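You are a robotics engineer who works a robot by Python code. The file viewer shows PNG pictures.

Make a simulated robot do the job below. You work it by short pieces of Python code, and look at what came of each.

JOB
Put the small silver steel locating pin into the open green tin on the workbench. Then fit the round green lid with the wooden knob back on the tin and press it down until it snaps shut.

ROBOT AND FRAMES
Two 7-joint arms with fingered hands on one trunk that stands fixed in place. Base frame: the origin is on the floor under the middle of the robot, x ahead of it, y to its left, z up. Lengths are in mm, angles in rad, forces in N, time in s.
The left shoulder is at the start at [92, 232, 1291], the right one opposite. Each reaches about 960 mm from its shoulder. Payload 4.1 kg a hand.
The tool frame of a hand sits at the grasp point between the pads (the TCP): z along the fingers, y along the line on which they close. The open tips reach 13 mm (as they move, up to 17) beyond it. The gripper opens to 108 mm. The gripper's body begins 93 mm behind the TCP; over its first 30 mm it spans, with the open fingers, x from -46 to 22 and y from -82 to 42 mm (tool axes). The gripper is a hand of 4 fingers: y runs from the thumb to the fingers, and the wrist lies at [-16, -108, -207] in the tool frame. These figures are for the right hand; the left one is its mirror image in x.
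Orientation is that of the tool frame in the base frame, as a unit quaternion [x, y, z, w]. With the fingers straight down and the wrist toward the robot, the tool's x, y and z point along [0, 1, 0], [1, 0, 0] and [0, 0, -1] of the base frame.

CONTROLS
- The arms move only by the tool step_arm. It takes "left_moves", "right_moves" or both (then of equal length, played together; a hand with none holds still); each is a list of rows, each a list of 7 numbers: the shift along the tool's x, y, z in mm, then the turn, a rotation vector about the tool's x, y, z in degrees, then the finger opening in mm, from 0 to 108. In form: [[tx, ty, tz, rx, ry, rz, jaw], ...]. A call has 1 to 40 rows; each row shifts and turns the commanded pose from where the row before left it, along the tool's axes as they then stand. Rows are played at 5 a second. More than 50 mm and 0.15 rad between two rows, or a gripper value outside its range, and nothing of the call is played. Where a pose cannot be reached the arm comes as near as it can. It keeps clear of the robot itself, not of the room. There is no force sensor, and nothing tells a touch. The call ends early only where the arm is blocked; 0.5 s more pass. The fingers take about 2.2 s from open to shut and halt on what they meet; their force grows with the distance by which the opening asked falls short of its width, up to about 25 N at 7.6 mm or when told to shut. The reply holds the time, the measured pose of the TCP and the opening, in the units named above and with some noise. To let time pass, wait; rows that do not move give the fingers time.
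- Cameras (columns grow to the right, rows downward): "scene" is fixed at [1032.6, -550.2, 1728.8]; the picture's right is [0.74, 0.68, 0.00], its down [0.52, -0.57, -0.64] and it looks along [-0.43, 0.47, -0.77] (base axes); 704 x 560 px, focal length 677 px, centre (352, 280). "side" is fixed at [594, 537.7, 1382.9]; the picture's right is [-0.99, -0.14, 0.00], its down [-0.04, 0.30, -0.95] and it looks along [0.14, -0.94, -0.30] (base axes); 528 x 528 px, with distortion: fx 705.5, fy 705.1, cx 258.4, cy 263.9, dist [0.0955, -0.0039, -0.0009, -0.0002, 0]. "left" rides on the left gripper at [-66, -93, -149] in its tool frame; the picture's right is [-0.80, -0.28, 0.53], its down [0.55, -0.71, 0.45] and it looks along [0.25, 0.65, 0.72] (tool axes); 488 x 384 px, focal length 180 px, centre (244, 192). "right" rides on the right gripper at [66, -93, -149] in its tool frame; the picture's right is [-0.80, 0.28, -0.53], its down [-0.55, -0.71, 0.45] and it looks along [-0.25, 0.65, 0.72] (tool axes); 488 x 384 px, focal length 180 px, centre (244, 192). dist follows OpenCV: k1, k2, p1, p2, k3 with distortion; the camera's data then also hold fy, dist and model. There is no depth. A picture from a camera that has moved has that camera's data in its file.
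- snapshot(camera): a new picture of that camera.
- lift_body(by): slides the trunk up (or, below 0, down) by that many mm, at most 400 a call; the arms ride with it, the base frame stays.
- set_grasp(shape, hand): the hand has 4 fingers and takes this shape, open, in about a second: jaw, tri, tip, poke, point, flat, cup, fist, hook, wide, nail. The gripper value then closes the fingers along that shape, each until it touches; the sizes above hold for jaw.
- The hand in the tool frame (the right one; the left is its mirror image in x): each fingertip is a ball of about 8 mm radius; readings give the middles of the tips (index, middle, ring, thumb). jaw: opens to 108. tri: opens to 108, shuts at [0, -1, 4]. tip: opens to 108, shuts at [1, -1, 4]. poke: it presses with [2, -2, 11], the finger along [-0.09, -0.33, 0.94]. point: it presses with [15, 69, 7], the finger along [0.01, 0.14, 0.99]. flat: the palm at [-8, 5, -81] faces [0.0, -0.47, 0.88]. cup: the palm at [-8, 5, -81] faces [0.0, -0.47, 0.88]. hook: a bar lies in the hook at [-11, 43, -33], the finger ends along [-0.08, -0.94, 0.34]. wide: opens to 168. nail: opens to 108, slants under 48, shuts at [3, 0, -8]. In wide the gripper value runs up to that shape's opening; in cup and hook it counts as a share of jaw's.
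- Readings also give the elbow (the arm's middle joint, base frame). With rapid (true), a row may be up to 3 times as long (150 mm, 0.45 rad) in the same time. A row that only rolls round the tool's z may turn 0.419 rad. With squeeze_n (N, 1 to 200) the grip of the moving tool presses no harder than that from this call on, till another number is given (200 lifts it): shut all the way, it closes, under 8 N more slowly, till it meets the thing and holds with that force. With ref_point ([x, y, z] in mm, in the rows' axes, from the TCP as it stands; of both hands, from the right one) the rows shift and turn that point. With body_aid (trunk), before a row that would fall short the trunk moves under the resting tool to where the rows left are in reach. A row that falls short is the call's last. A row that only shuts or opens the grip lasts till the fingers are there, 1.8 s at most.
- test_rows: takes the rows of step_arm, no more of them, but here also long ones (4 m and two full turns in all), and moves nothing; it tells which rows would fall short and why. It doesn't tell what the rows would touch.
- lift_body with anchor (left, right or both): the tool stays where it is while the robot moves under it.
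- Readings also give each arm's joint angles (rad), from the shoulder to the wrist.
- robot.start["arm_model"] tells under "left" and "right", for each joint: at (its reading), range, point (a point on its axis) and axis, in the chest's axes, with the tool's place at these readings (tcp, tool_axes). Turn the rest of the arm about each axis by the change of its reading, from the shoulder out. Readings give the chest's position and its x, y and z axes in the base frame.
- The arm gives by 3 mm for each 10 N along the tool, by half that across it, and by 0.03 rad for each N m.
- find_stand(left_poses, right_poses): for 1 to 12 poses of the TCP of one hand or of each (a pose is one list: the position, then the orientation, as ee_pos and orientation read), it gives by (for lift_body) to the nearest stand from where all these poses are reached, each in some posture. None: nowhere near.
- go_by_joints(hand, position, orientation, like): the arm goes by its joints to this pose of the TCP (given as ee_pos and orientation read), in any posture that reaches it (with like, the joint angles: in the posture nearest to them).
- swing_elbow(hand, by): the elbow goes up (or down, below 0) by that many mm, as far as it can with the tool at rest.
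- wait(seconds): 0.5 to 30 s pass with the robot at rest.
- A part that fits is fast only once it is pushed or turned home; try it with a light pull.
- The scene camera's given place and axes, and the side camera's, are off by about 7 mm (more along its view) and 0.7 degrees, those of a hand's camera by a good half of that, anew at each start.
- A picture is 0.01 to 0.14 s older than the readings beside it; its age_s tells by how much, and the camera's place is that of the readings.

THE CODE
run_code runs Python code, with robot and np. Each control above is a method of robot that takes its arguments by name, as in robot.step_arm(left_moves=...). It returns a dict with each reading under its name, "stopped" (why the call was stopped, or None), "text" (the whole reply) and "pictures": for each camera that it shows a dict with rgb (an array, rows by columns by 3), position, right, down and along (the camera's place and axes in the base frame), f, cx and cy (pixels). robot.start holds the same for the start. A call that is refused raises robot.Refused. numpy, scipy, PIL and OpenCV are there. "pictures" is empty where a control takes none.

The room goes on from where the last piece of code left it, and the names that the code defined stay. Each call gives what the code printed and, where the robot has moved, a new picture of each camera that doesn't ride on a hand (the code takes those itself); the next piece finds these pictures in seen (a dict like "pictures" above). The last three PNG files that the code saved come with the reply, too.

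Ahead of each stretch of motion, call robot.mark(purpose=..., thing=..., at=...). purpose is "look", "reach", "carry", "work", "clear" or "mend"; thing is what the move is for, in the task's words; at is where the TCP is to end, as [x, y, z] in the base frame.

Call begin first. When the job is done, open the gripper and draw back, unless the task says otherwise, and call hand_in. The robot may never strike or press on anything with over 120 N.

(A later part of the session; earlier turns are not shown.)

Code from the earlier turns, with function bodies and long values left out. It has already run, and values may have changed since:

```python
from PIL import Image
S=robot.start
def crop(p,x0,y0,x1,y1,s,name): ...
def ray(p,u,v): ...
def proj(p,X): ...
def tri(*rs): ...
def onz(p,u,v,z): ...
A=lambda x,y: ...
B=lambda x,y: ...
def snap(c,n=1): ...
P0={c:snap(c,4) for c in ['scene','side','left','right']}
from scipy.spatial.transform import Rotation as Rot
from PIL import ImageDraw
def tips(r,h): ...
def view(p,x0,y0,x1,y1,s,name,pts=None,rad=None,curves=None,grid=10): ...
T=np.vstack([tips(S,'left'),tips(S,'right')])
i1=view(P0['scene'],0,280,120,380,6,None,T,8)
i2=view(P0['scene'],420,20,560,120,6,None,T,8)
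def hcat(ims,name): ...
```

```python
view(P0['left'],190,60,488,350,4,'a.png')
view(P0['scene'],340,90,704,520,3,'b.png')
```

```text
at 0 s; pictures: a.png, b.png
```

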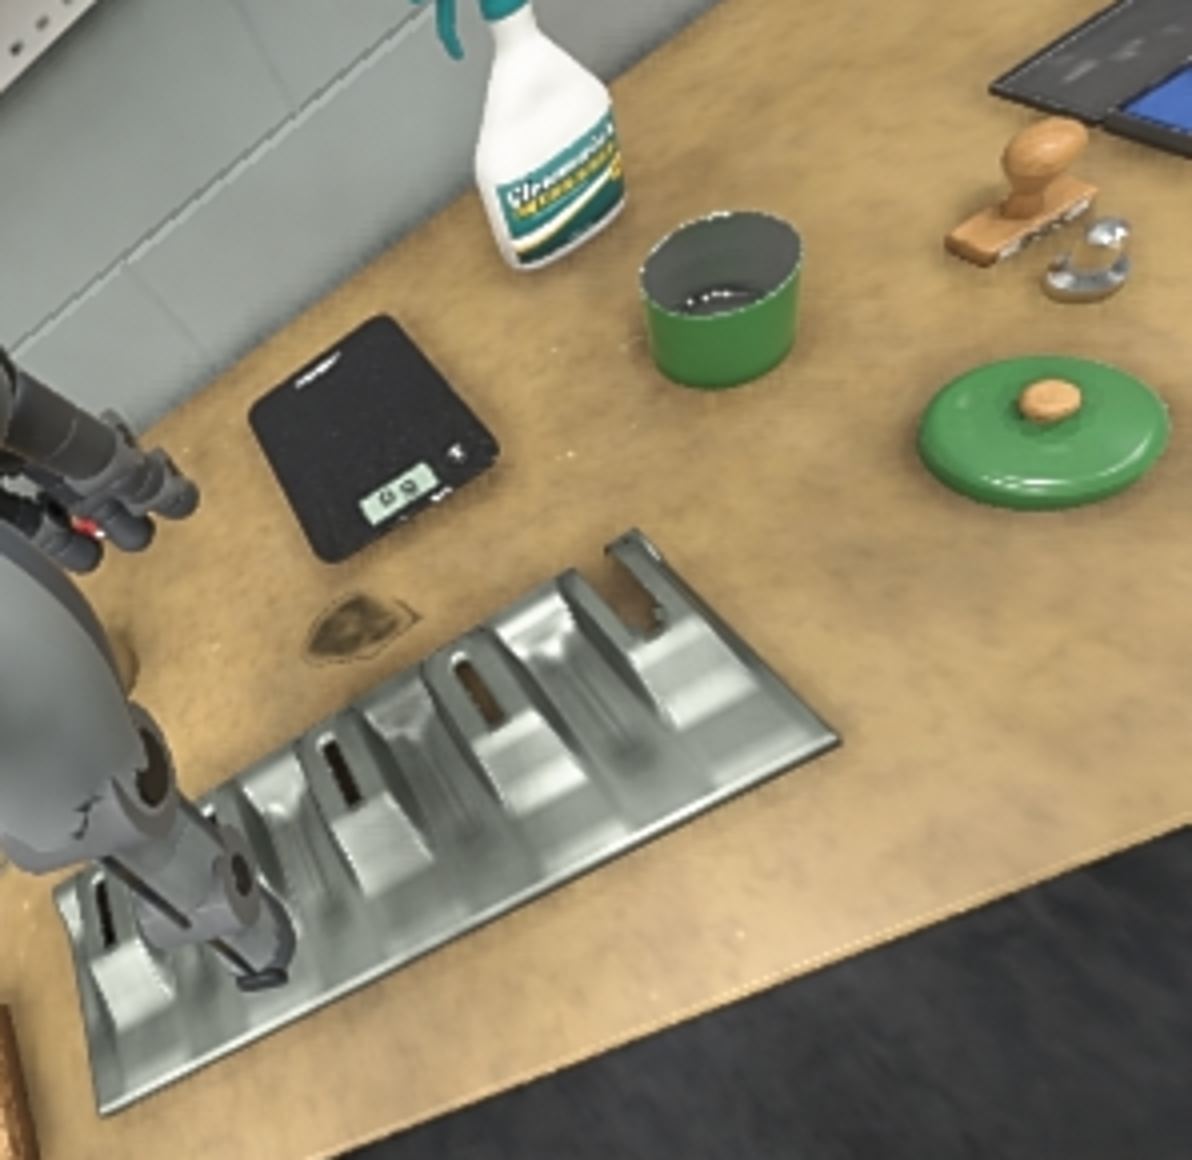

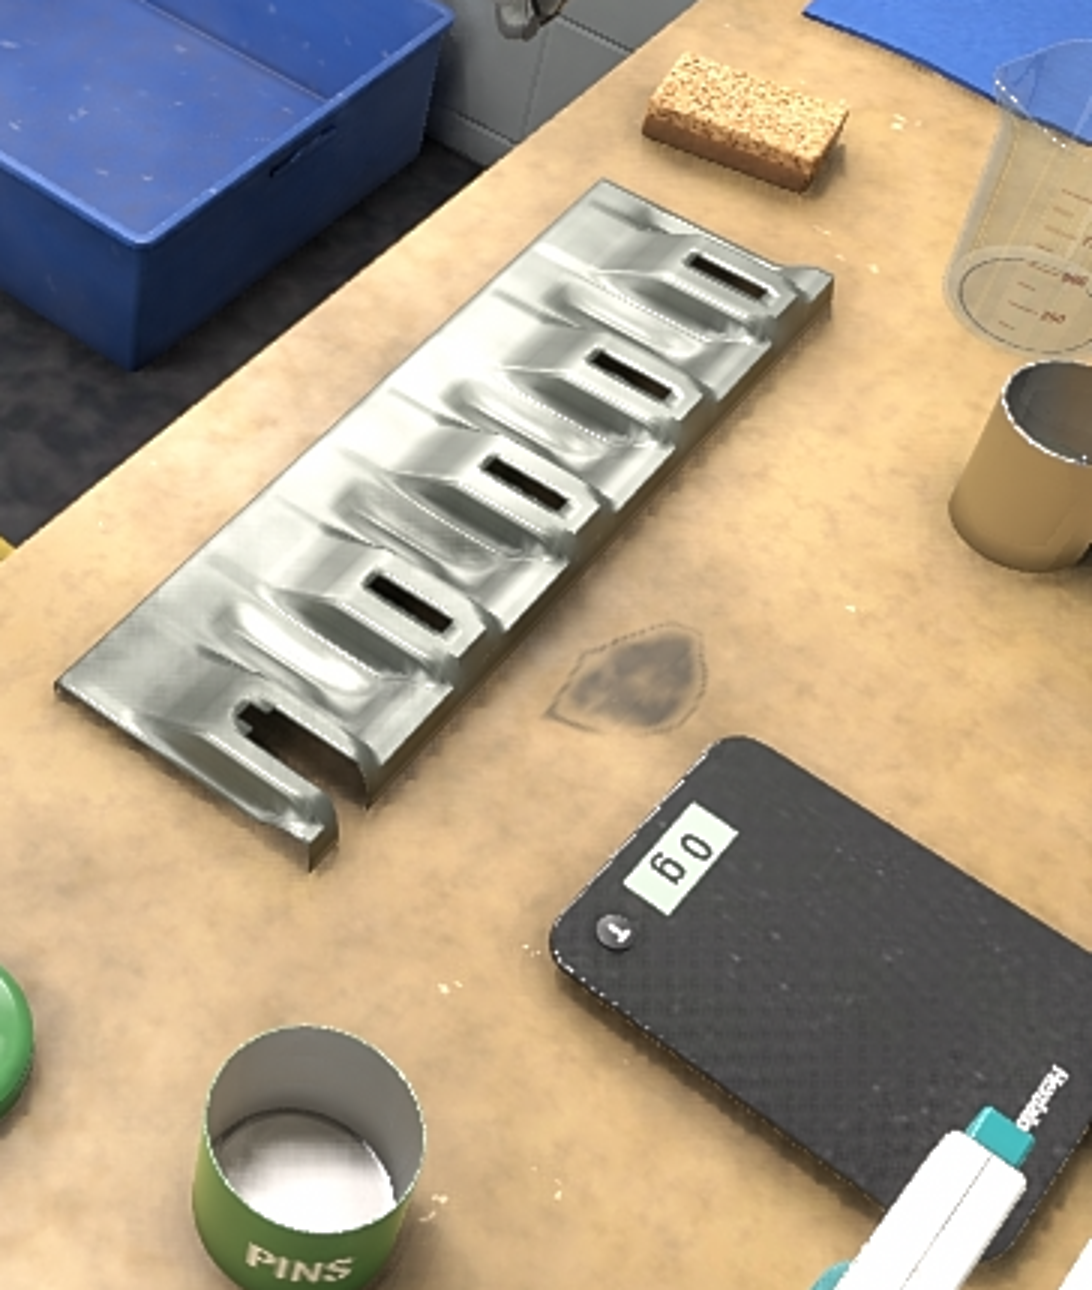

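```python
from scipy.optimize import least_squares
VIEWS={'scene':('scene',P0['scene']),'side':('side',P0['side']),'left0':('left',P0['left']),'right0':('right',P0['right'])}
OBS=[]  # view, name, u, v, sigma
def add(vw,x0,y0,s,d,sig=0.5):
    for n,(x,y) in d.items(): OBS.append((vw,n,x0+x/s,y0+y/s,sig))
add('scene',50,300,3,dict(pA=(547,374),pB=(652,492),pC=(403,697),pD=(299,562),yA=(136,662),knob=(799,379),stamp=(825,721)))
add('scene',340,90,3,dict(T=(616,932),l1=(696,801),l2=(739,833),l3=(668,915),l4=(623,882),sp1=(444,988),sp2=(440,1200),cloth=(804,14)))
add('scene',340,90,3,dict(sh1=(56,686),sh2=(603,180),sh3=(310,872)),1.2)
add('side',0,280,4,dict(pA=(1323,470),pB=(1106,446),pC=(1167,293),pD=(1362,312),yA=(1400,240),yB=(1214,240),knob=(1015,441),stamp=(741,229),T=(117,926),sp1=(386,849),sp2=(303,668)))
add('side',0,280,4,dict(ink=(543,272)),1.2)
add('right0',40,20,5,dict(pA=(598,937),pB=(696,832),pC=(888,971),pD=(821,1083),yA=(927,1173),yB=(961,1040),knob=(612,692),stamp=(885,657),T=(417,272),l1=(252,179),l2=(287,164),l3=(391,240),l4=(360,258)),0.4)
add('right0',40,20,5,dict(sh1=(70,610),sh3=(348,447),ink=(1000,692)),0.8)
add('left0',190,60,4,dict(knob=(1050,400),stamp=(1045,149),T=(457,454),l1=(374,526),l2=(360,503),l3=(423,462),l4=(439,485),sp1=(571,454)),0.4)
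add('left0',190,60,4,dict(sh1=(841,741),sh2=(102,1114),ink=(990,90)),0.8)
add('left0',0,0,2,dict(cloth=(311,735)),0.8)
KN={}
for h in ['left','right']:
    for n,X in zip('imrt',tips(S,h)): KN[h[0]+n+'0']=X
add('side',140,100,4,dict(lt0=(915,550),lr0=(140,545),rt0=(1292,337)),1.0)
add('scene',0,280,6,dict(rr0=(328,437),rm0=(445,378),ri0=(540,300)),1.5)
add('scene',420,20,6,dict(lt0=(110,185),li0=(552,462)),1.0)
add('left0',170,150,5,dict(li0=(325,173),lm0=(267,215),lr0=(203,243),lt0=(430,730)),0.7)
add('right0',200,150,5,dict(ri0=(270,180),rm0=(328,227),rr0=(393,252),rt0=(160,760)),0.7)
CAMS=['scene','side','left','right']
def corr(p,c):
    M=np.stack([p['right'],p['down'],p['along']],1)
    U,_,Vt=np.linalg.svd(M);M=U@Vt
    M2=M@Rot.from_rotvec(c[3:]).as_matrix()
    q=dict(p);q['position']=np.array(p['position'])+M@c[:3];q['right'],q['down'],q['along']=M2.T
    return q
FLAT={'pA','pB','pC','pD','yA','yB','sp1','sp2'}
def BA():
    global CC,PT,ZT
    names=sorted({o[1] for o in OBS})
    X0=[KN[n] if n in KN else tri(*[ray(VIEWS[o[0]][1],o[2],o[3]) for o in OBS if o[1]==n])[0] for n in names]
    x0=np.r_[np.zeros(24),905,np.ravel(X0)]
    def res(x,det=False):
        cs={c:x[6*i:6*i+6]*np.r_[1,1,1,.001,.001,.001] for i,c in enumerate(CAMS)}
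        V={k:corr(p,cs[c]) for k,(c,p) in VIEWS.items()}
        X=dict(zip(names,x[25:].reshape(-1,3)));r=[]
        for vw,n,u,v,s in OBS:
            e=(proj(V[vw],X[n])[0]-[u,v]);r+=list(e/s)
            if det and np.abs(e/s).max()>1.5: print(vw,n,e)
        for i,c in enumerate(CAMS):
            k=1 if i<2 else 0.55
            r+=list(x[6*i:6*i+6]/(k*np.array([4.5,4.5,7,8,8,8])))
        for n in names:
            if n in KN: r+=list((X[n]-KN[n])/1.3)
            if n in FLAT: r.append((X[n][2]-x[24])/0.5)
        return np.array(r)
    s=least_squares(res,x0,loss='soft_l1');x=s.x
    print('rms',np.sqrt(np.mean(res(x,True)**2)))
    CC={c:x[6*i:6*i+6]*np.r_[1,1,1,.001,.001,.001] for i,c in enumerate(CAMS)}
    PT=dict(zip(names,x[25:].reshape(-1,3)));ZT=x[24]
    cov=np.linalg.inv(s.jac.T@s.jac);sd_=np.sqrt(np.diag(cov))
    for i,c in enumerate(CAMS):print(c,x[6*i:6*i+6])
    print('table',ZT,sd_[24])
    for i,n in enumerate(names):
        if n in KN: print(n,PT[n]-KN[n])
        elif n in('knob','stamp','pA','T'): print(n,PT[n],sd_[25+3*i:28+3*i])
BA()
```

```text
scene l4 [-0.3  0.8]
right0 stamp [ 0.6 -0.5]
rms 0.515709193926859
scene [-0.7 -3.5  3.4 -2.3 -3.  -9.8]
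side [ 0.3  1.   3.9 -6.2 -1.2  3.8]
left [ 2.1  0.7 -1.4  1.7  2.8 -2.6]
right [-1.4 -2.9 -0.9  4.6 -8.8  2.2]
table 901.4450542360146 1.6184054707503894
T [910.7 -36.3 921.5] [1.5 1.4 1.6]
knob [ 719.9 -280.9  938.9] [1.2 1.1 1.5]
li0 [ 0.4 -0.   1.2]
lm0 [0.1 0.2 0.2]
lr0 [ 0.9 -0.5  0.5]
lt0 [-0.4  0.2 -0.2]
pA [ 621.7 -344.2  901.5] [1.3 1.1 1.6]
ri0 [0.2 0.1 0.5]
rm0 [-0.  -0.2 -1.2]
rr0 [ 0.5  0.1 -0. ]
rt0 [-1.9 -0.2 -1. ]
stamp [ 835.  -380.9  962.9] [1.4 1.2 1.7]
at 0 s; pictures: none, as the robot has not moved
```

```python
from scipy.ndimage import map_coordinates, gaussian_filter
def CV(p,c): return corr(p,CC[c])
V={k:CV(p,c) for k,(c,p) in VIEWS.items()}
TH=np.linspace(0,2*np.pi,180,endpoint=False)
def circ(c,r,z,R=None,n=None):
    th=TH if n is None else np.linspace(0,2*np.pi,n,endpoint=False)
    Q=np.stack([r*np.cos(th),r*np.sin(th),np.full_like(th,z)],1)
    if R is not None: Q=Q@R.T
    return Q+np.array([c[0],c[1],c[2] if len(c)>2 else 0])
def edge(p,uv,n,w=2.5):
    t=np.arange(-w-1,w+1.01,0.1);tn=np.array([-n[1],n[0]]);pr=0
    for o in(-1,0,1):
        q=uv+np.outer(t,n)+o*0.7*tn-0.5
        pr=pr+np.stack([map_coordinates(p['rgb'][...,k],[q[:,1],q[:,0]],order=1,mode='nearest') for k in range(3)],1)/3
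    return t,pr
def find_edges(p,X,mode='green',w=2.5,N=60,minstep=12):
    uv=proj(p,X);out=[]
    for a in np.linspace(0,2*np.pi,N,endpoint=False):
        n=np.array([np.cos(a),np.sin(a)]);i=np.argmax(uv@n)
        t,pr=edge(p,uv[i],n,w)
        f=(pr[:,0]-pr[:,1]) if mode=='green' else (pr[:,1]-pr[:,0] if mode=='wood' else pr[:,0]-pr[:,2])
        g=np.gradient(gaussian_filter(f,4));g[:10]=0;g[-10:]=0
        j=np.argmax(g)
        if g[j]*20<minstep or j<=11 or j>=len(t)-12: continue
        k=slice(max(j-8,0),j+9);ww=np.clip(g[k]-0.5*g[j],0,None)
        out.append((n,uv[i]@n+(t[k]@ww)/ww.sum()))
    return out
def fit(model,x0,views,mode='green',prior=None,it=4,w=3,N=60):
    x=np.array(x0,float)
    for k in range(it):
        E=[find_edges(p,model(x),mode,w if k<2 else 2,N) for p in views]
        def res(x):
            X=model(x);r=[]
            for p,e in zip(views,E):
                uv=proj(p,X);r+=[(np.max(uv@n)-s)/0.3 for n,s in e]
            return np.r_[r,prior(x) if prior else []]
        s=least_squares(res,x,loss='cauchy');x=s.x
    print('n',[len(e) for e in E],'med res px',np.median(np.abs(res(x)))*0.3)
    return x
tinm=lambda x:np.vstack([circ(x[:2],x[2],x[3]),circ(x[:2],x[2]-1,x[4]),circ(x[:2],x[2],x[4]+1)])
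vs=[V['scene'],V['side'],V['left0'],V['right0']]
tin=fit(tinm,[883,-229,42.5,977,901.5],vs);print('tin',tin)
lidm=lambda x:np.vstack([circ(x[:2],x[2],x[3]),circ(x[:2],x[2],x[4]),circ(x[:2],x[2]-1.2,x[4]+2.8),circ(x[:2],x[2]-4,x[4]+4)])
lid=fit(lidm,[720,-281,45,901.5,916],vs);print('lid',lid)
tc=[circ(tin[:2],tin[2],tin[3],n=40),circ(tin[:2],tin[2],tin[4],n=40),circ(lid[:2],lid[2],lid[3],n=40),circ(lid[:2],lid[2],lid[4],n=40)]
view(V['scene'],270,390,490,560,6,'a.png',curves=tc)
view(V['side'],70,320,300,455,6,'b.png',curves=tc)
```

```text
n [60, 60, 60, 57] med res px 0.2240746127189368
tin [ 881.2 -227.1   42.8  980.9  902.5]
n [60, 57, 60, 60] med res px 0.19383593465272497
lid [ 719.8 -280.9   44.5  900.3  915.4]
at 0 s; pictures: a.png, b.png
```

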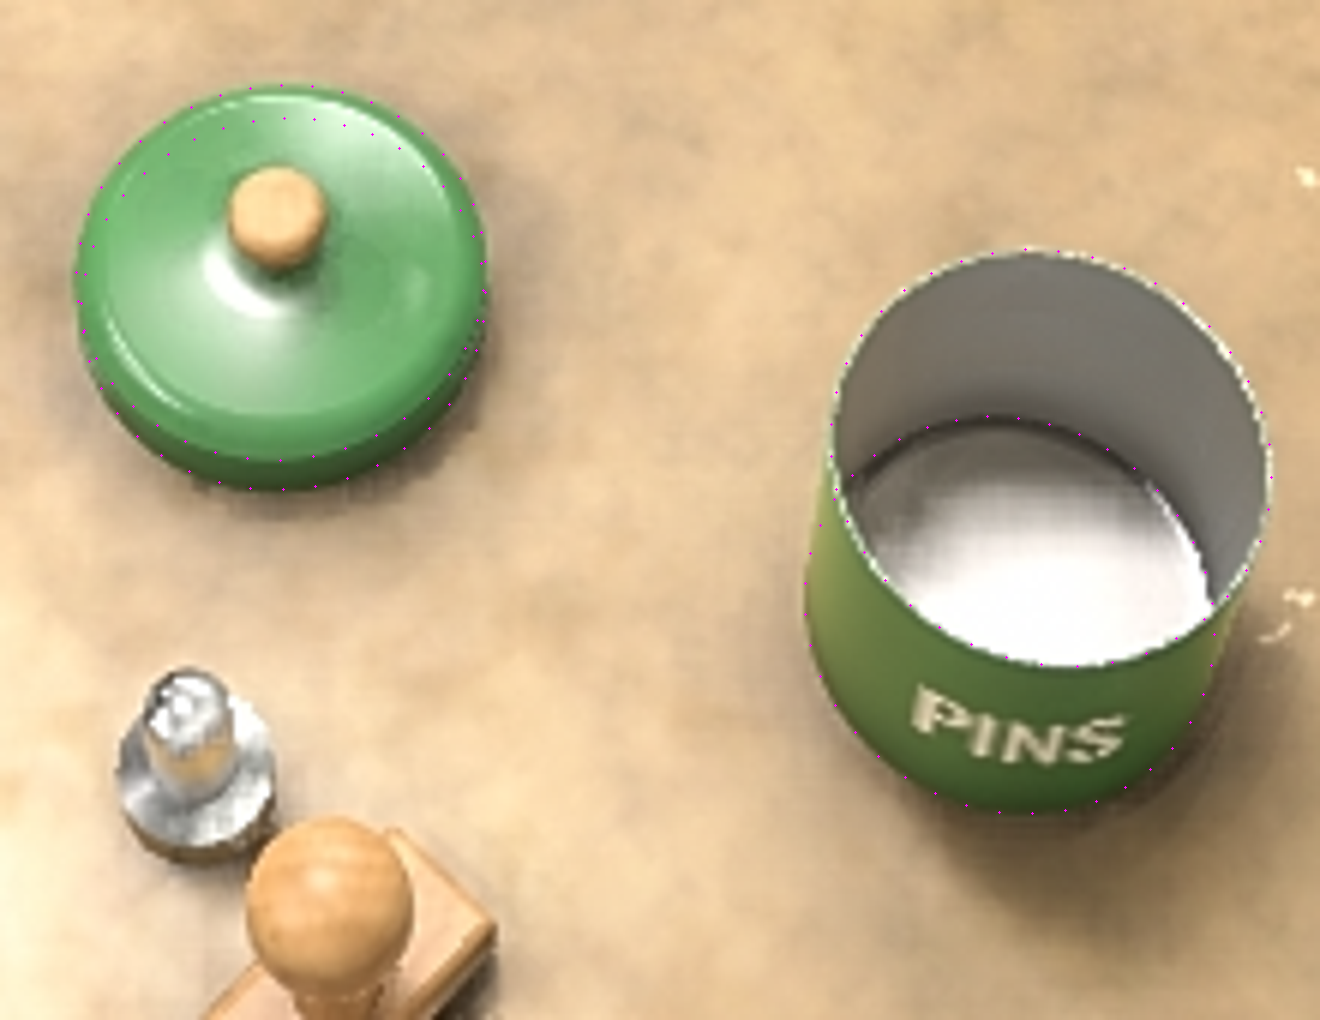

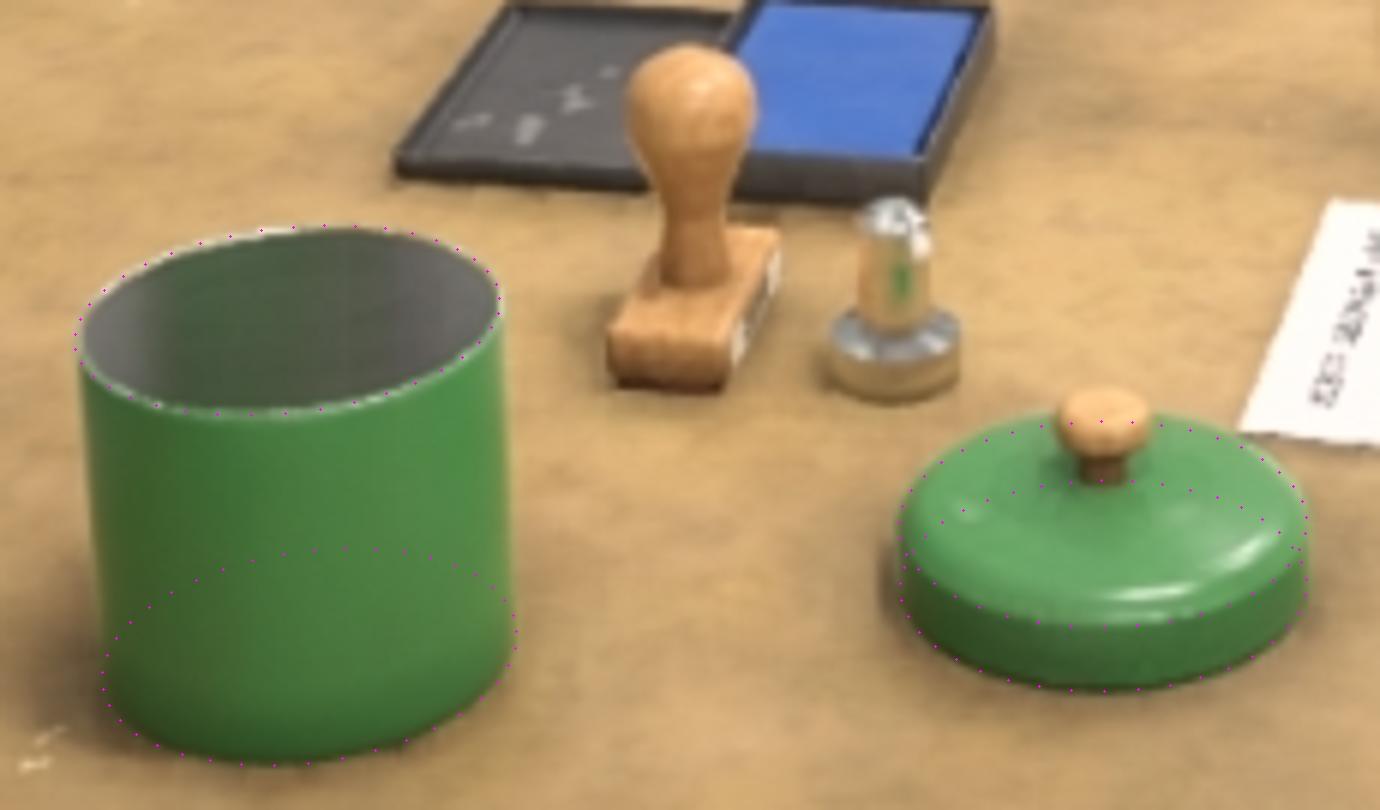

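```python
A2=lambda x,y:(270+x/6,390+y/6); B2=lambda x,y:(70+x/6,320+y/6)
print(tri(ray(V['scene'],*A2(197,772)),ray(V['side'],*B2(894,335))))
print(tri(ray(V['scene'],*A2(186,700)),ray(V['side'],*B2(892,212))))
pin=np.array([783.8,-370.0])
pc=[circ(pin,15,901.5,n=24),circ(pin,15,911.5,n=24),circ(pin,8.3,911.5,n=16),circ(pin,8.3,938,n=16),circ(pin,5,944.5,n=12)]
kc=[circ(lid[:2],10.4,939,n=24),circ(lid[:2],8,943.5,n=16),circ(lid[:2],5,925,n=12)]
hcat([view(V['scene'],280,490,330,545,12,None,curves=pc),view(V['side'],195,345,245,395,12,None,curves=pc)],'a.png')
hcat([view(V['scene'],295,405,345,455,12,None,curves=kc),view(V['side'],230,375,280,425,12,None,curves=kc)],'b.png')
hcat([view(V['right0'],180,140,230,190,12,None,curves=pc+kc),view(V['left0'],430,105,488,175,12,None,curves=pc+kc)],'c.png')
```

```text
(array([ 784.3, -369.5,  910.7]), [np.float64(0.16471006405328295), np.float64(0.16471006405355762)])
(array([ 783.1, -368.2,  944.1]), [np.float64(0.5025506955148707), np.float64(0.5025506955148994)])
at 0 s; pictures: a.png, b.png, c.png
```

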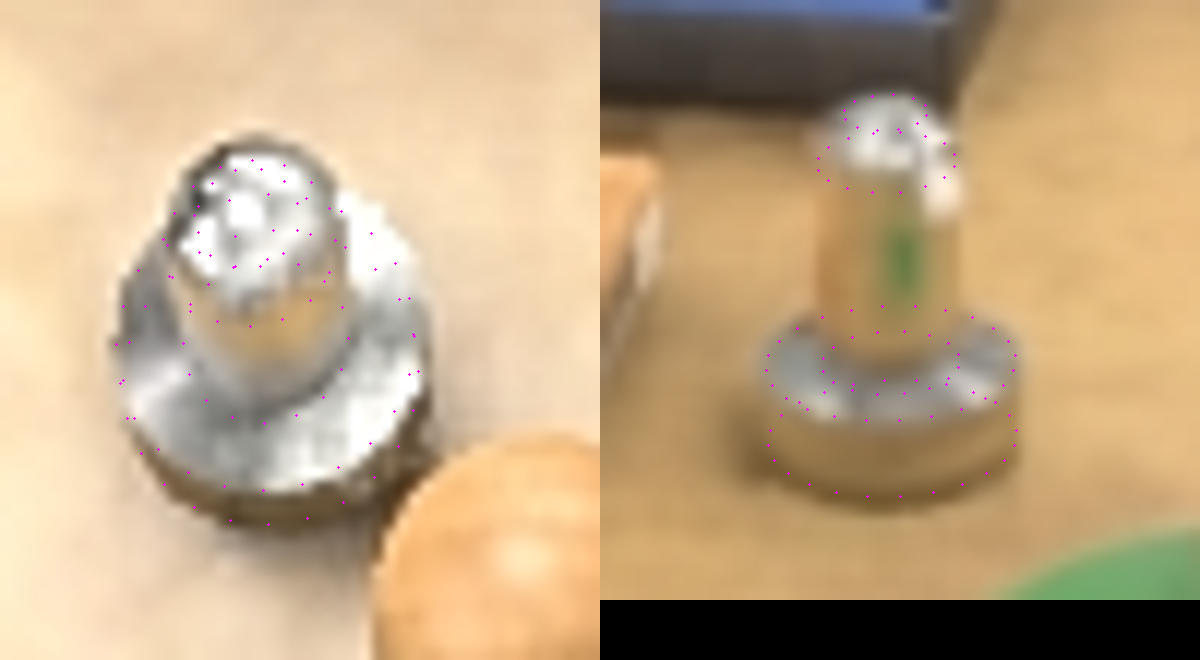

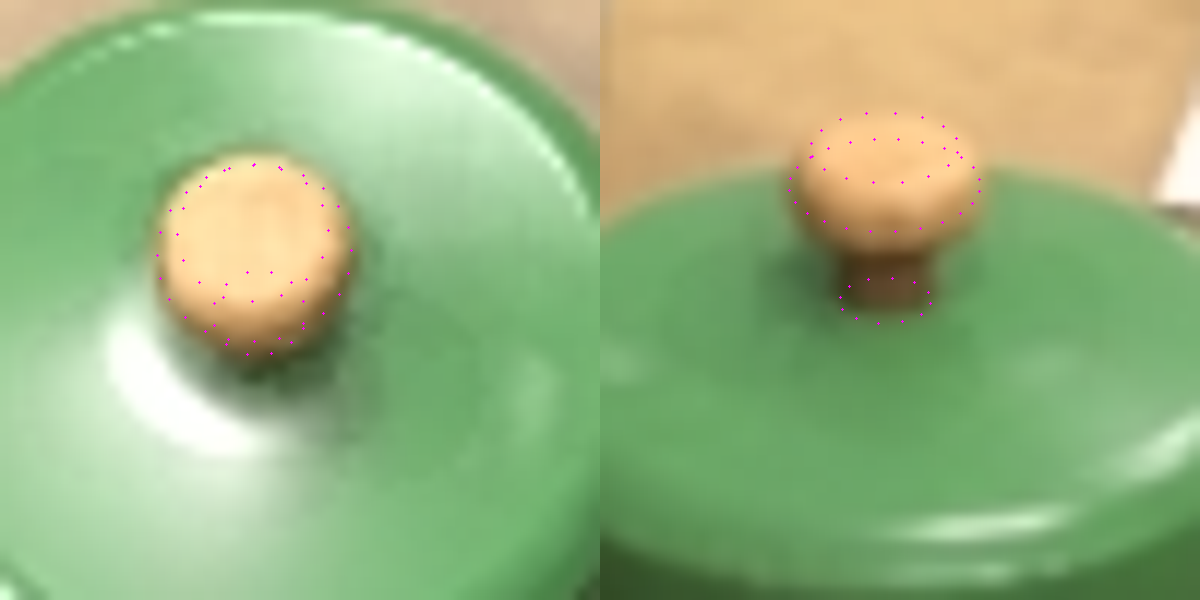

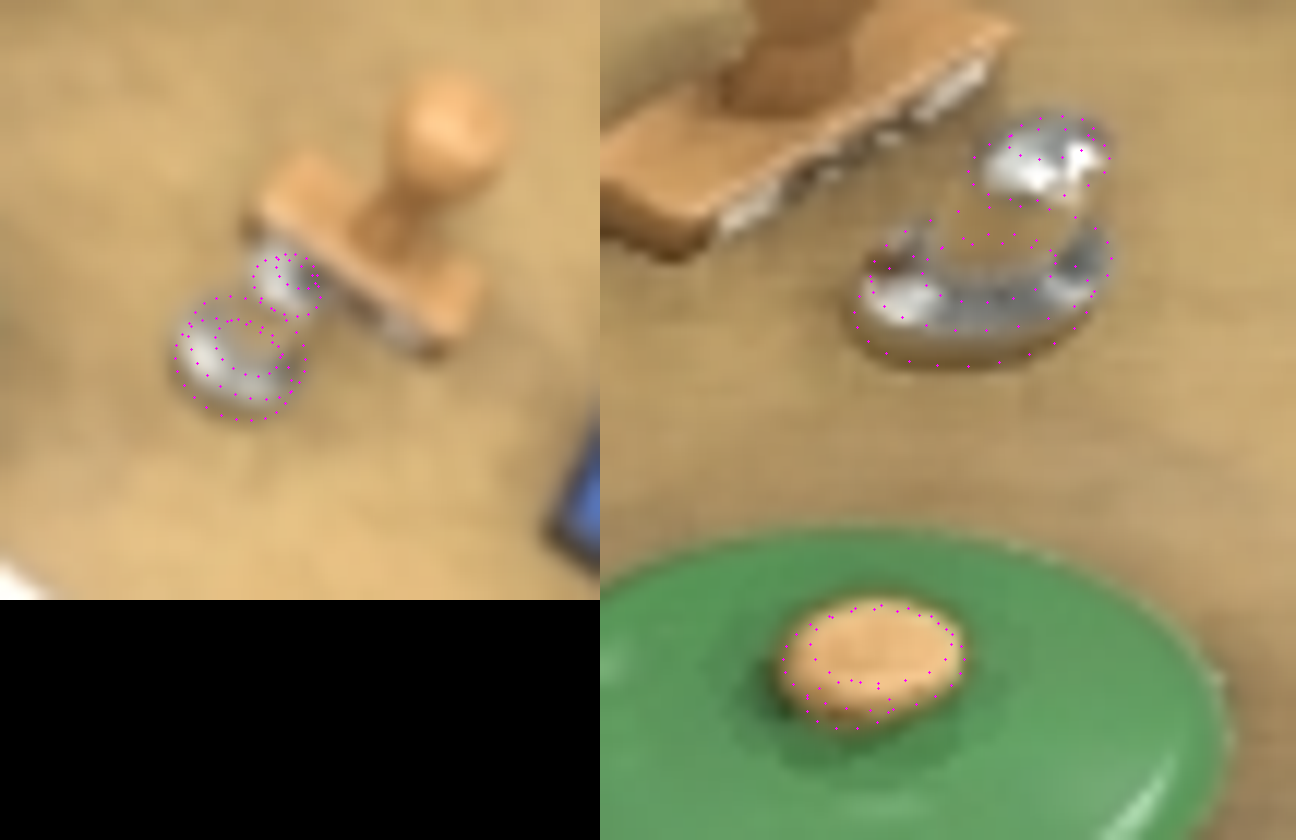

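```python
pin=np.array([783.7,-369.6])
R0=np.array([[0,1,0],[1,0,0],[0,0,-1.]])
def RY(psi,tx=0,ty=0): return Rot.from_euler('z',psi,degrees=True).as_matrix()@R0@Rot.from_rotvec([tx,ty,0],degrees=True).as_matrix()
CMD=[np.array(S['right_ee_pos'],float),Rot.from_quat(S['right_orientation']).as_matrix(),108.]
def torows(poses,start=None):
    p,R,_=start or CMD;rows=[]
    for q,Q,j in poses:
        q=np.array(q,float)
        rows.append([*map(float,R.T@(q-p)),*map(float,Rot.from_matrix(R.T@Q).as_rotvec(degrees=True)),float(j)]);p,R=q,Q
    return rows
for psi in(-70,-85,-100):
    ps=[([*pin,1010],RY(psi),40),([*pin,938],RY(psi),40),([*pin,1040],RY(psi),40),([*tin[:2],1040],RY(-8),40),([*tin[:2],940],RY(-8),40),([*tin[:2],1040],RY(-8),40),([*lid[:2],1000],RY(-8),40),([*lid[:2],940],RY(-8),40)]
    r=robot.test_rows(right_moves=torows(ps));print(psi,r['text'])
```

```text
-70 every row is in reach
right fingertips at the last pose, as now bent (base frame): [[780.0, -279.0, 937.0], [778.0, -298.0, 937.0], [776.0, -316.0, 941.0], [657.0, -278.0, 939.0]]
-85 every row is in reach
right fingertips at the last pose, as now bent (base frame): [[780.0, -279.0, 937.0], [778.0, -298.0, 937.0], [776.0, -316.0, 941.0], [657.0, -278.0, 939.0]]
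-100 every row is in reach
right fingertips at the last pose, as now bent (base frame): [[780.0, -279.0, 937.0], [778.0, -298.0, 937.0], [776.0, -316.0, 941.0], [657.0, -278.0, 939.0]]
at 0 s; pictures: scene, side
```

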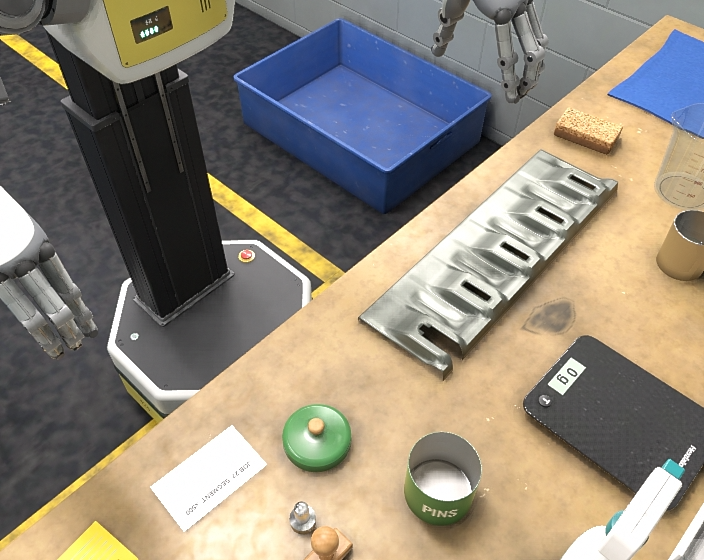

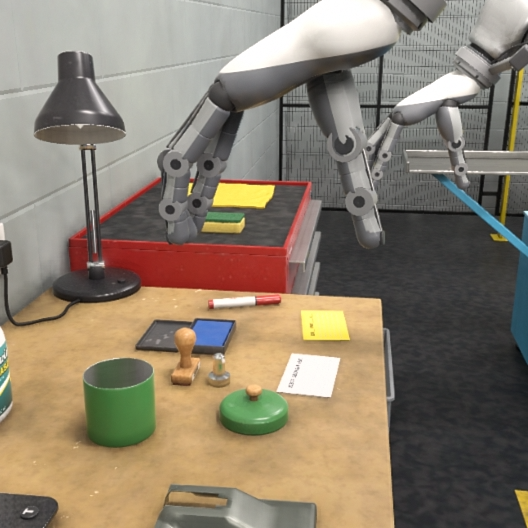

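```python
from scipy.spatial.transform import Slerp
print('nozzle',tri(ray(V['scene'],340+990/3,90+1120/3),ray(V['right0'],431/2,27/2),ray(V['left0'],586/2,108/2)))
LAST=S
def play(poses,**kw):
    global CMD,LAST
    r=robot.step_arm(right_moves=torows(poses),**kw);LAST=r
    CMD=[np.array(poses[-1][0],float),poses[-1][1],poses[-1][2]]
    Rm=Rot.from_quat(r['right_orientation']).as_matrix()
    print('stopped',r['stopped'],'t',r['clock'],'pos',r['right_ee_pos'],'err',np.array(r['right_ee_pos'])-CMD[0],'roterr',np.round(Rot.from_matrix(Rm@CMD[1].T).as_rotvec(degrees=True),2),'grip',r['right_grip_width'])
    print('tips',r['right_fingertips'])
    return r
def ease(n): t=np.arange(1,n+1)/n;return 0.5-0.5*np.cos(np.pi*t)
def bez(ctrl,R1,j1,n,rs=(0,1),js=(0,1),start=None):
    p0,Ra,j0=start or CMD;C=[np.array(p0,float)]+[np.array(c,float) for c in ctrl]
    sl=Slerp([0,1],Rot.from_matrix([Ra,R1]));out=[]
    sm=lambda t,a:0.5-0.5*np.cos(np.pi*np.clip((t-a[0])/(a[1]-a[0]),0,1))
    for k,s in enumerate(ease(n)):
        Q=C
        while len(Q)>1:Q=[(1-s)*a+s*b for a,b in zip(Q[:-1],Q[1:])]
        t=(k+1)/n
        out.append((Q[0],sl(sm(t,rs)).as_matrix(),j0+(j1-j0)*sm(t,js)))
    return out
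def chk(ps):
    a=np.array(torows(ps));print(len(a),'max step',np.linalg.norm(a[:,:3],axis=1).max(),'max turn',np.linalg.norm(a[:,3:6],axis=1).max())
ps=bez([[700,-395,1150],[*pin,1080],[*pin,1005]],RY(-82),36,17,js=(0,0.85));chk(ps)
robot.mark(purpose='reach',thing='small silver steel locating pin',at=[*pin,1005])
r=robot.set_grasp(shape='tip',hand='right');print(r['text'])
r=play(ps);print(r['text'])
P1={c:snap(c,3) for c in ['scene','side','right']};R1=r
view(CV(P1['right'],'right'),0,0,488,384,3,'a.png',tips(r,'right'),8)
view(CV(P1['side'],'side'),130,180,330,420,5,'b.png',tips(r,'right'),8)
```

```text
nozzle (array([1062.1, -170.6, 1163.8]), [np.float64(2.755110776775949), np.float64(5.348301929075574), np.float64(3.820526276607508)])
17 max step 35.499606520680295 max turn 7.55853935207454
clock: 0.9
left_ee_pos: [648.4, 77.9, 1256.4]
left_orientation: [0.707, 0.708, -0.001, -0.001]
left_grip_width: 107.8
left_shape: jaw
left_fingertips: [[-9.1, 60.6, 4.4], [9.6, 61.4, 3.9], [28.7, 61.7, 0.2], [7.0, -61.2, 2.1]]
left_joint angles: [1.667, 0.92, -1.168, 2.0, 1.243, -1.567, 1.433]
left_elbow: [416.9, 410.9, 1392.1]
right_ee_pos: [518.1, -450.8, 1185.6]
right_orientation: [0.708, 0.707, 0.0, -0.001]
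right_grip_width: 100.1
right_shape: tip
right_fingertips: [[1.0, 60.9, 3.0], [-9.8, -3.8, -46.1], [-26.8, -7.7, -56.9], [-7.0, -61.0, 1.8]]
right_joint angles: [0.398, 2.033, -0.375, 2.292, 1.452, -0.824, 0.864]
right_elbow: [86.8, -583.6, 1434.9]
trunk travel left (down, up): [-775.0, 165.0]
chest position: [4.5, -2.5, 1268.2]
chest axes: [[1.0, 0.0, -0.0034], [0.0, 1.0, 0.0013], [0.0034, -0.0013, 1.0]]
stopped None t 5.3 pos [782.9, -368.0, 1006.9] err [-0.8  1.6  1.9] roterr [ 0.  -0.2  0. ] grip 34.0
tips [[0.0, 25.2, 3.9], [-8.7, -4.2, -51.2], [-27.7, -8.5, -59.4], [-2.9, -26.4, 2.4]]
clock: 5.3
left_ee_pos: [648.9, 77.9, 1258.0]
left_orientation: [0.707, 0.708, -0.002, 0.0]
left_grip_width: 107.8
left_shape: jaw
left_fingertips: [[-9.1, 60.6, 4.4], [9.6, 61.4, 3.9], [28.7, 61.7, 0.2], [7.0, -61.2, 2.1]]
left_joint angles: [1.667, 0.92, -1.168, 2.009, 1.241, -1.569, 1.44]
left_elbow: [415.6, 408.5, 1392.9]
right_ee_pos: [782.9, -368.0, 1006.9]
right_orientation: [0.998, 0.07, 0.002, 0.0]
right_grip_width: 34.0
right_shape: tip
right_fingertips: [[0.0, 25.2, 3.9], [-8.7, -4.2, -51.2], [-27.7, -8.5, -59.4], [-2.9, -26.4, 2.4]]
right_joint angles: [1.103, 0.646, -0.89, 1.147, 0.592, -1.892, 1.922]
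right_elbow: [425.7, -383.1, 1172.4]
right joints allow a turn about the tool's z of: [0.524, -2.793]
trunk travel left (down, up): [-775.0, 165.0]
chest position: [6.5, -0.4, 1269.8]
chest axes: [[1.0, 0.0, -0.0051], [0.0, 1.0, 0.0004], [0.0051, -0.0004, 1.0]]
at 5 s; pictures: scene, side, a.png, b.png
```

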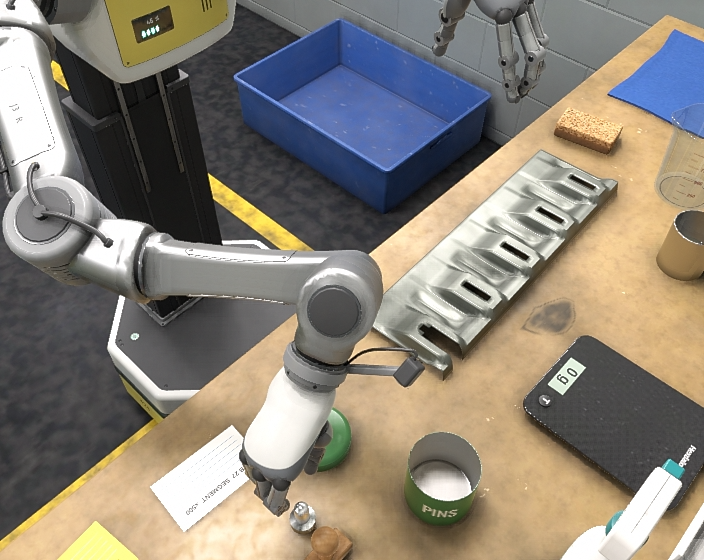

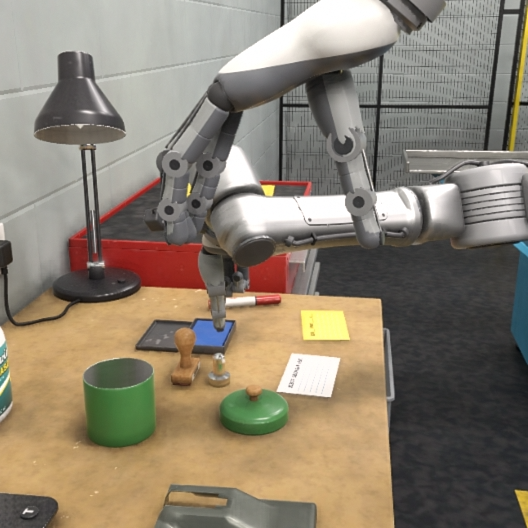

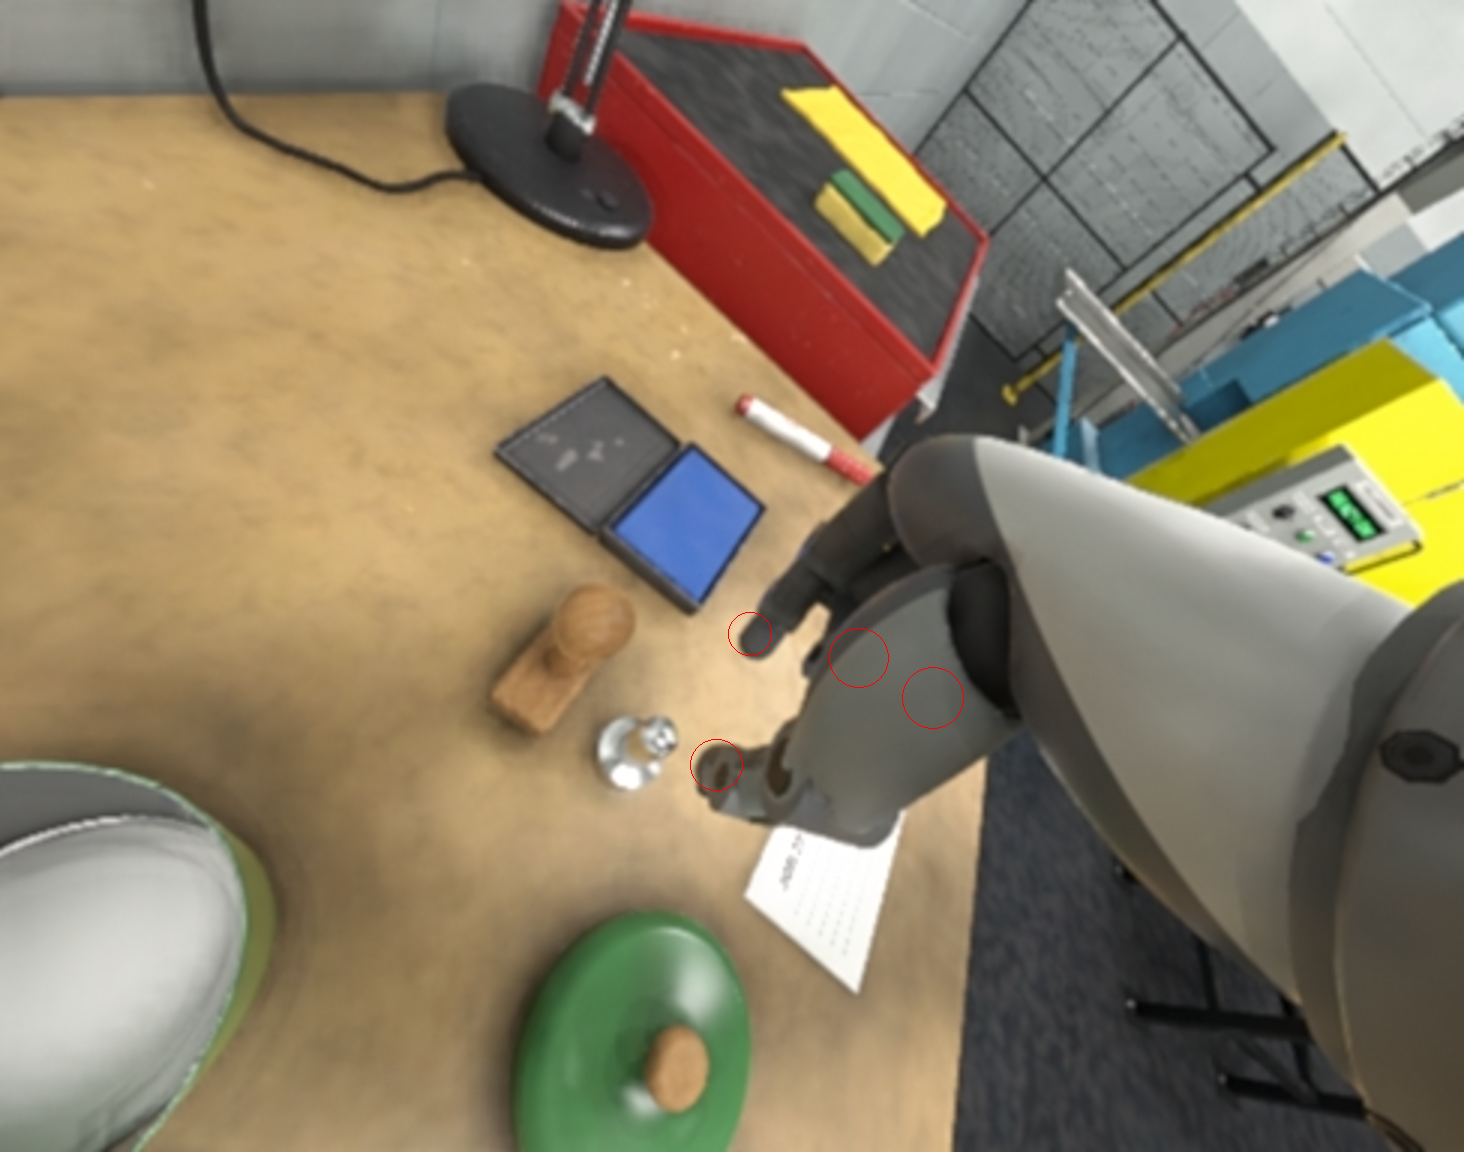

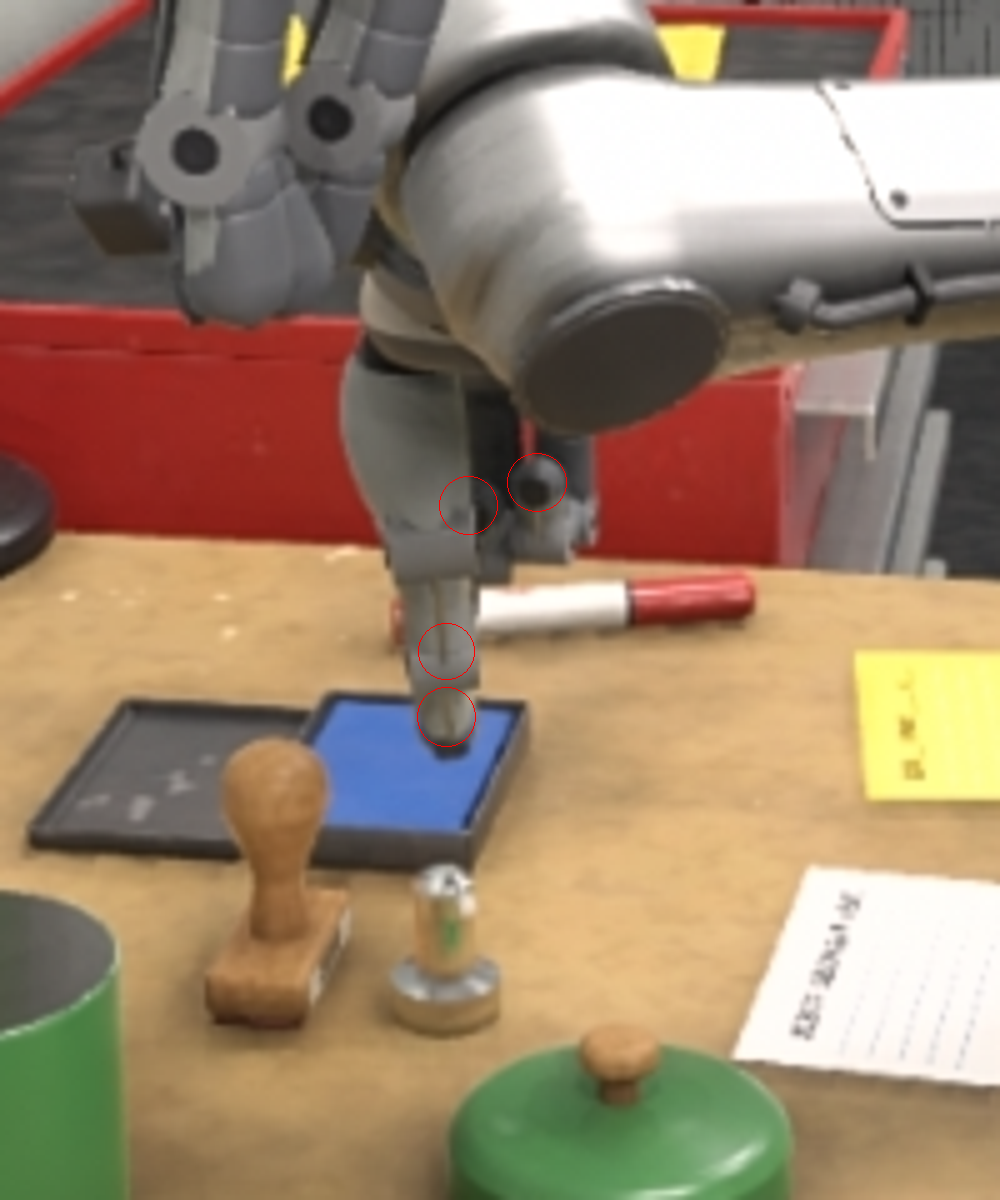

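```python
q=CV(P1['right'],'right')
pc=[circ(pin,16,901.5,n=24),circ(pin,16,911,n=24),circ(pin,8.7,937,n=16),circ(pin,5,946,n=12)]
kc=[circ(lid[:2],10.7,939,n=24),circ(lid[:2],44.5,915,n=60),circ(tin[:2],tin[2],tin[3],n=90)]
view(q,150,180,330,384,6,'a.png',[PT[k] for k in ['pB','pA','stamp','knob']],None,curves=pc+kc)
view(CV(P1['scene'],'scene'),230,430,370,560,8,'b.png',tips(R1,'right'),8,curves=pc)
Rm=Rot.from_quat(R1['right_orientation']).as_matrix()
for i in range(4):
    p=robot.snapshot(camera='right');print(Rm.T@(p['pictures']['right']['position']-np.array(R1['right_ee_pos'])),p['pictures']['right']['position'],np.round(p['pictures']['right']['along'],4).tolist(),p.keys())
```

```text
[  62.9  -94.2 -147. ] [ 831.4 -266.  1154.1] [-0.1534, -0.6777, -0.7192] dict_keys(['stopped', 'text', 'taken', 'pictures'])
[  62.9  -94.2 -147. ] [ 831.4 -266.  1154.1] [-0.1534, -0.6777, -0.7192] dict_keys(['stopped', 'text', 'taken', 'pictures'])
[  62.9  -94.2 -147. ] [ 831.4 -266.  1154.1] [-0.1534, -0.6777, -0.7192] dict_keys(['stopped', 'text', 'taken', 'pictures'])
[  62.9  -94.2 -147. ] [ 831.4 -266.  1154.1] [-0.1534, -0.6777, -0.7192] dict_keys(['stopped', 'text', 'taken', 'pictures'])
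at 5 s; pictures: a.png, b.png
```

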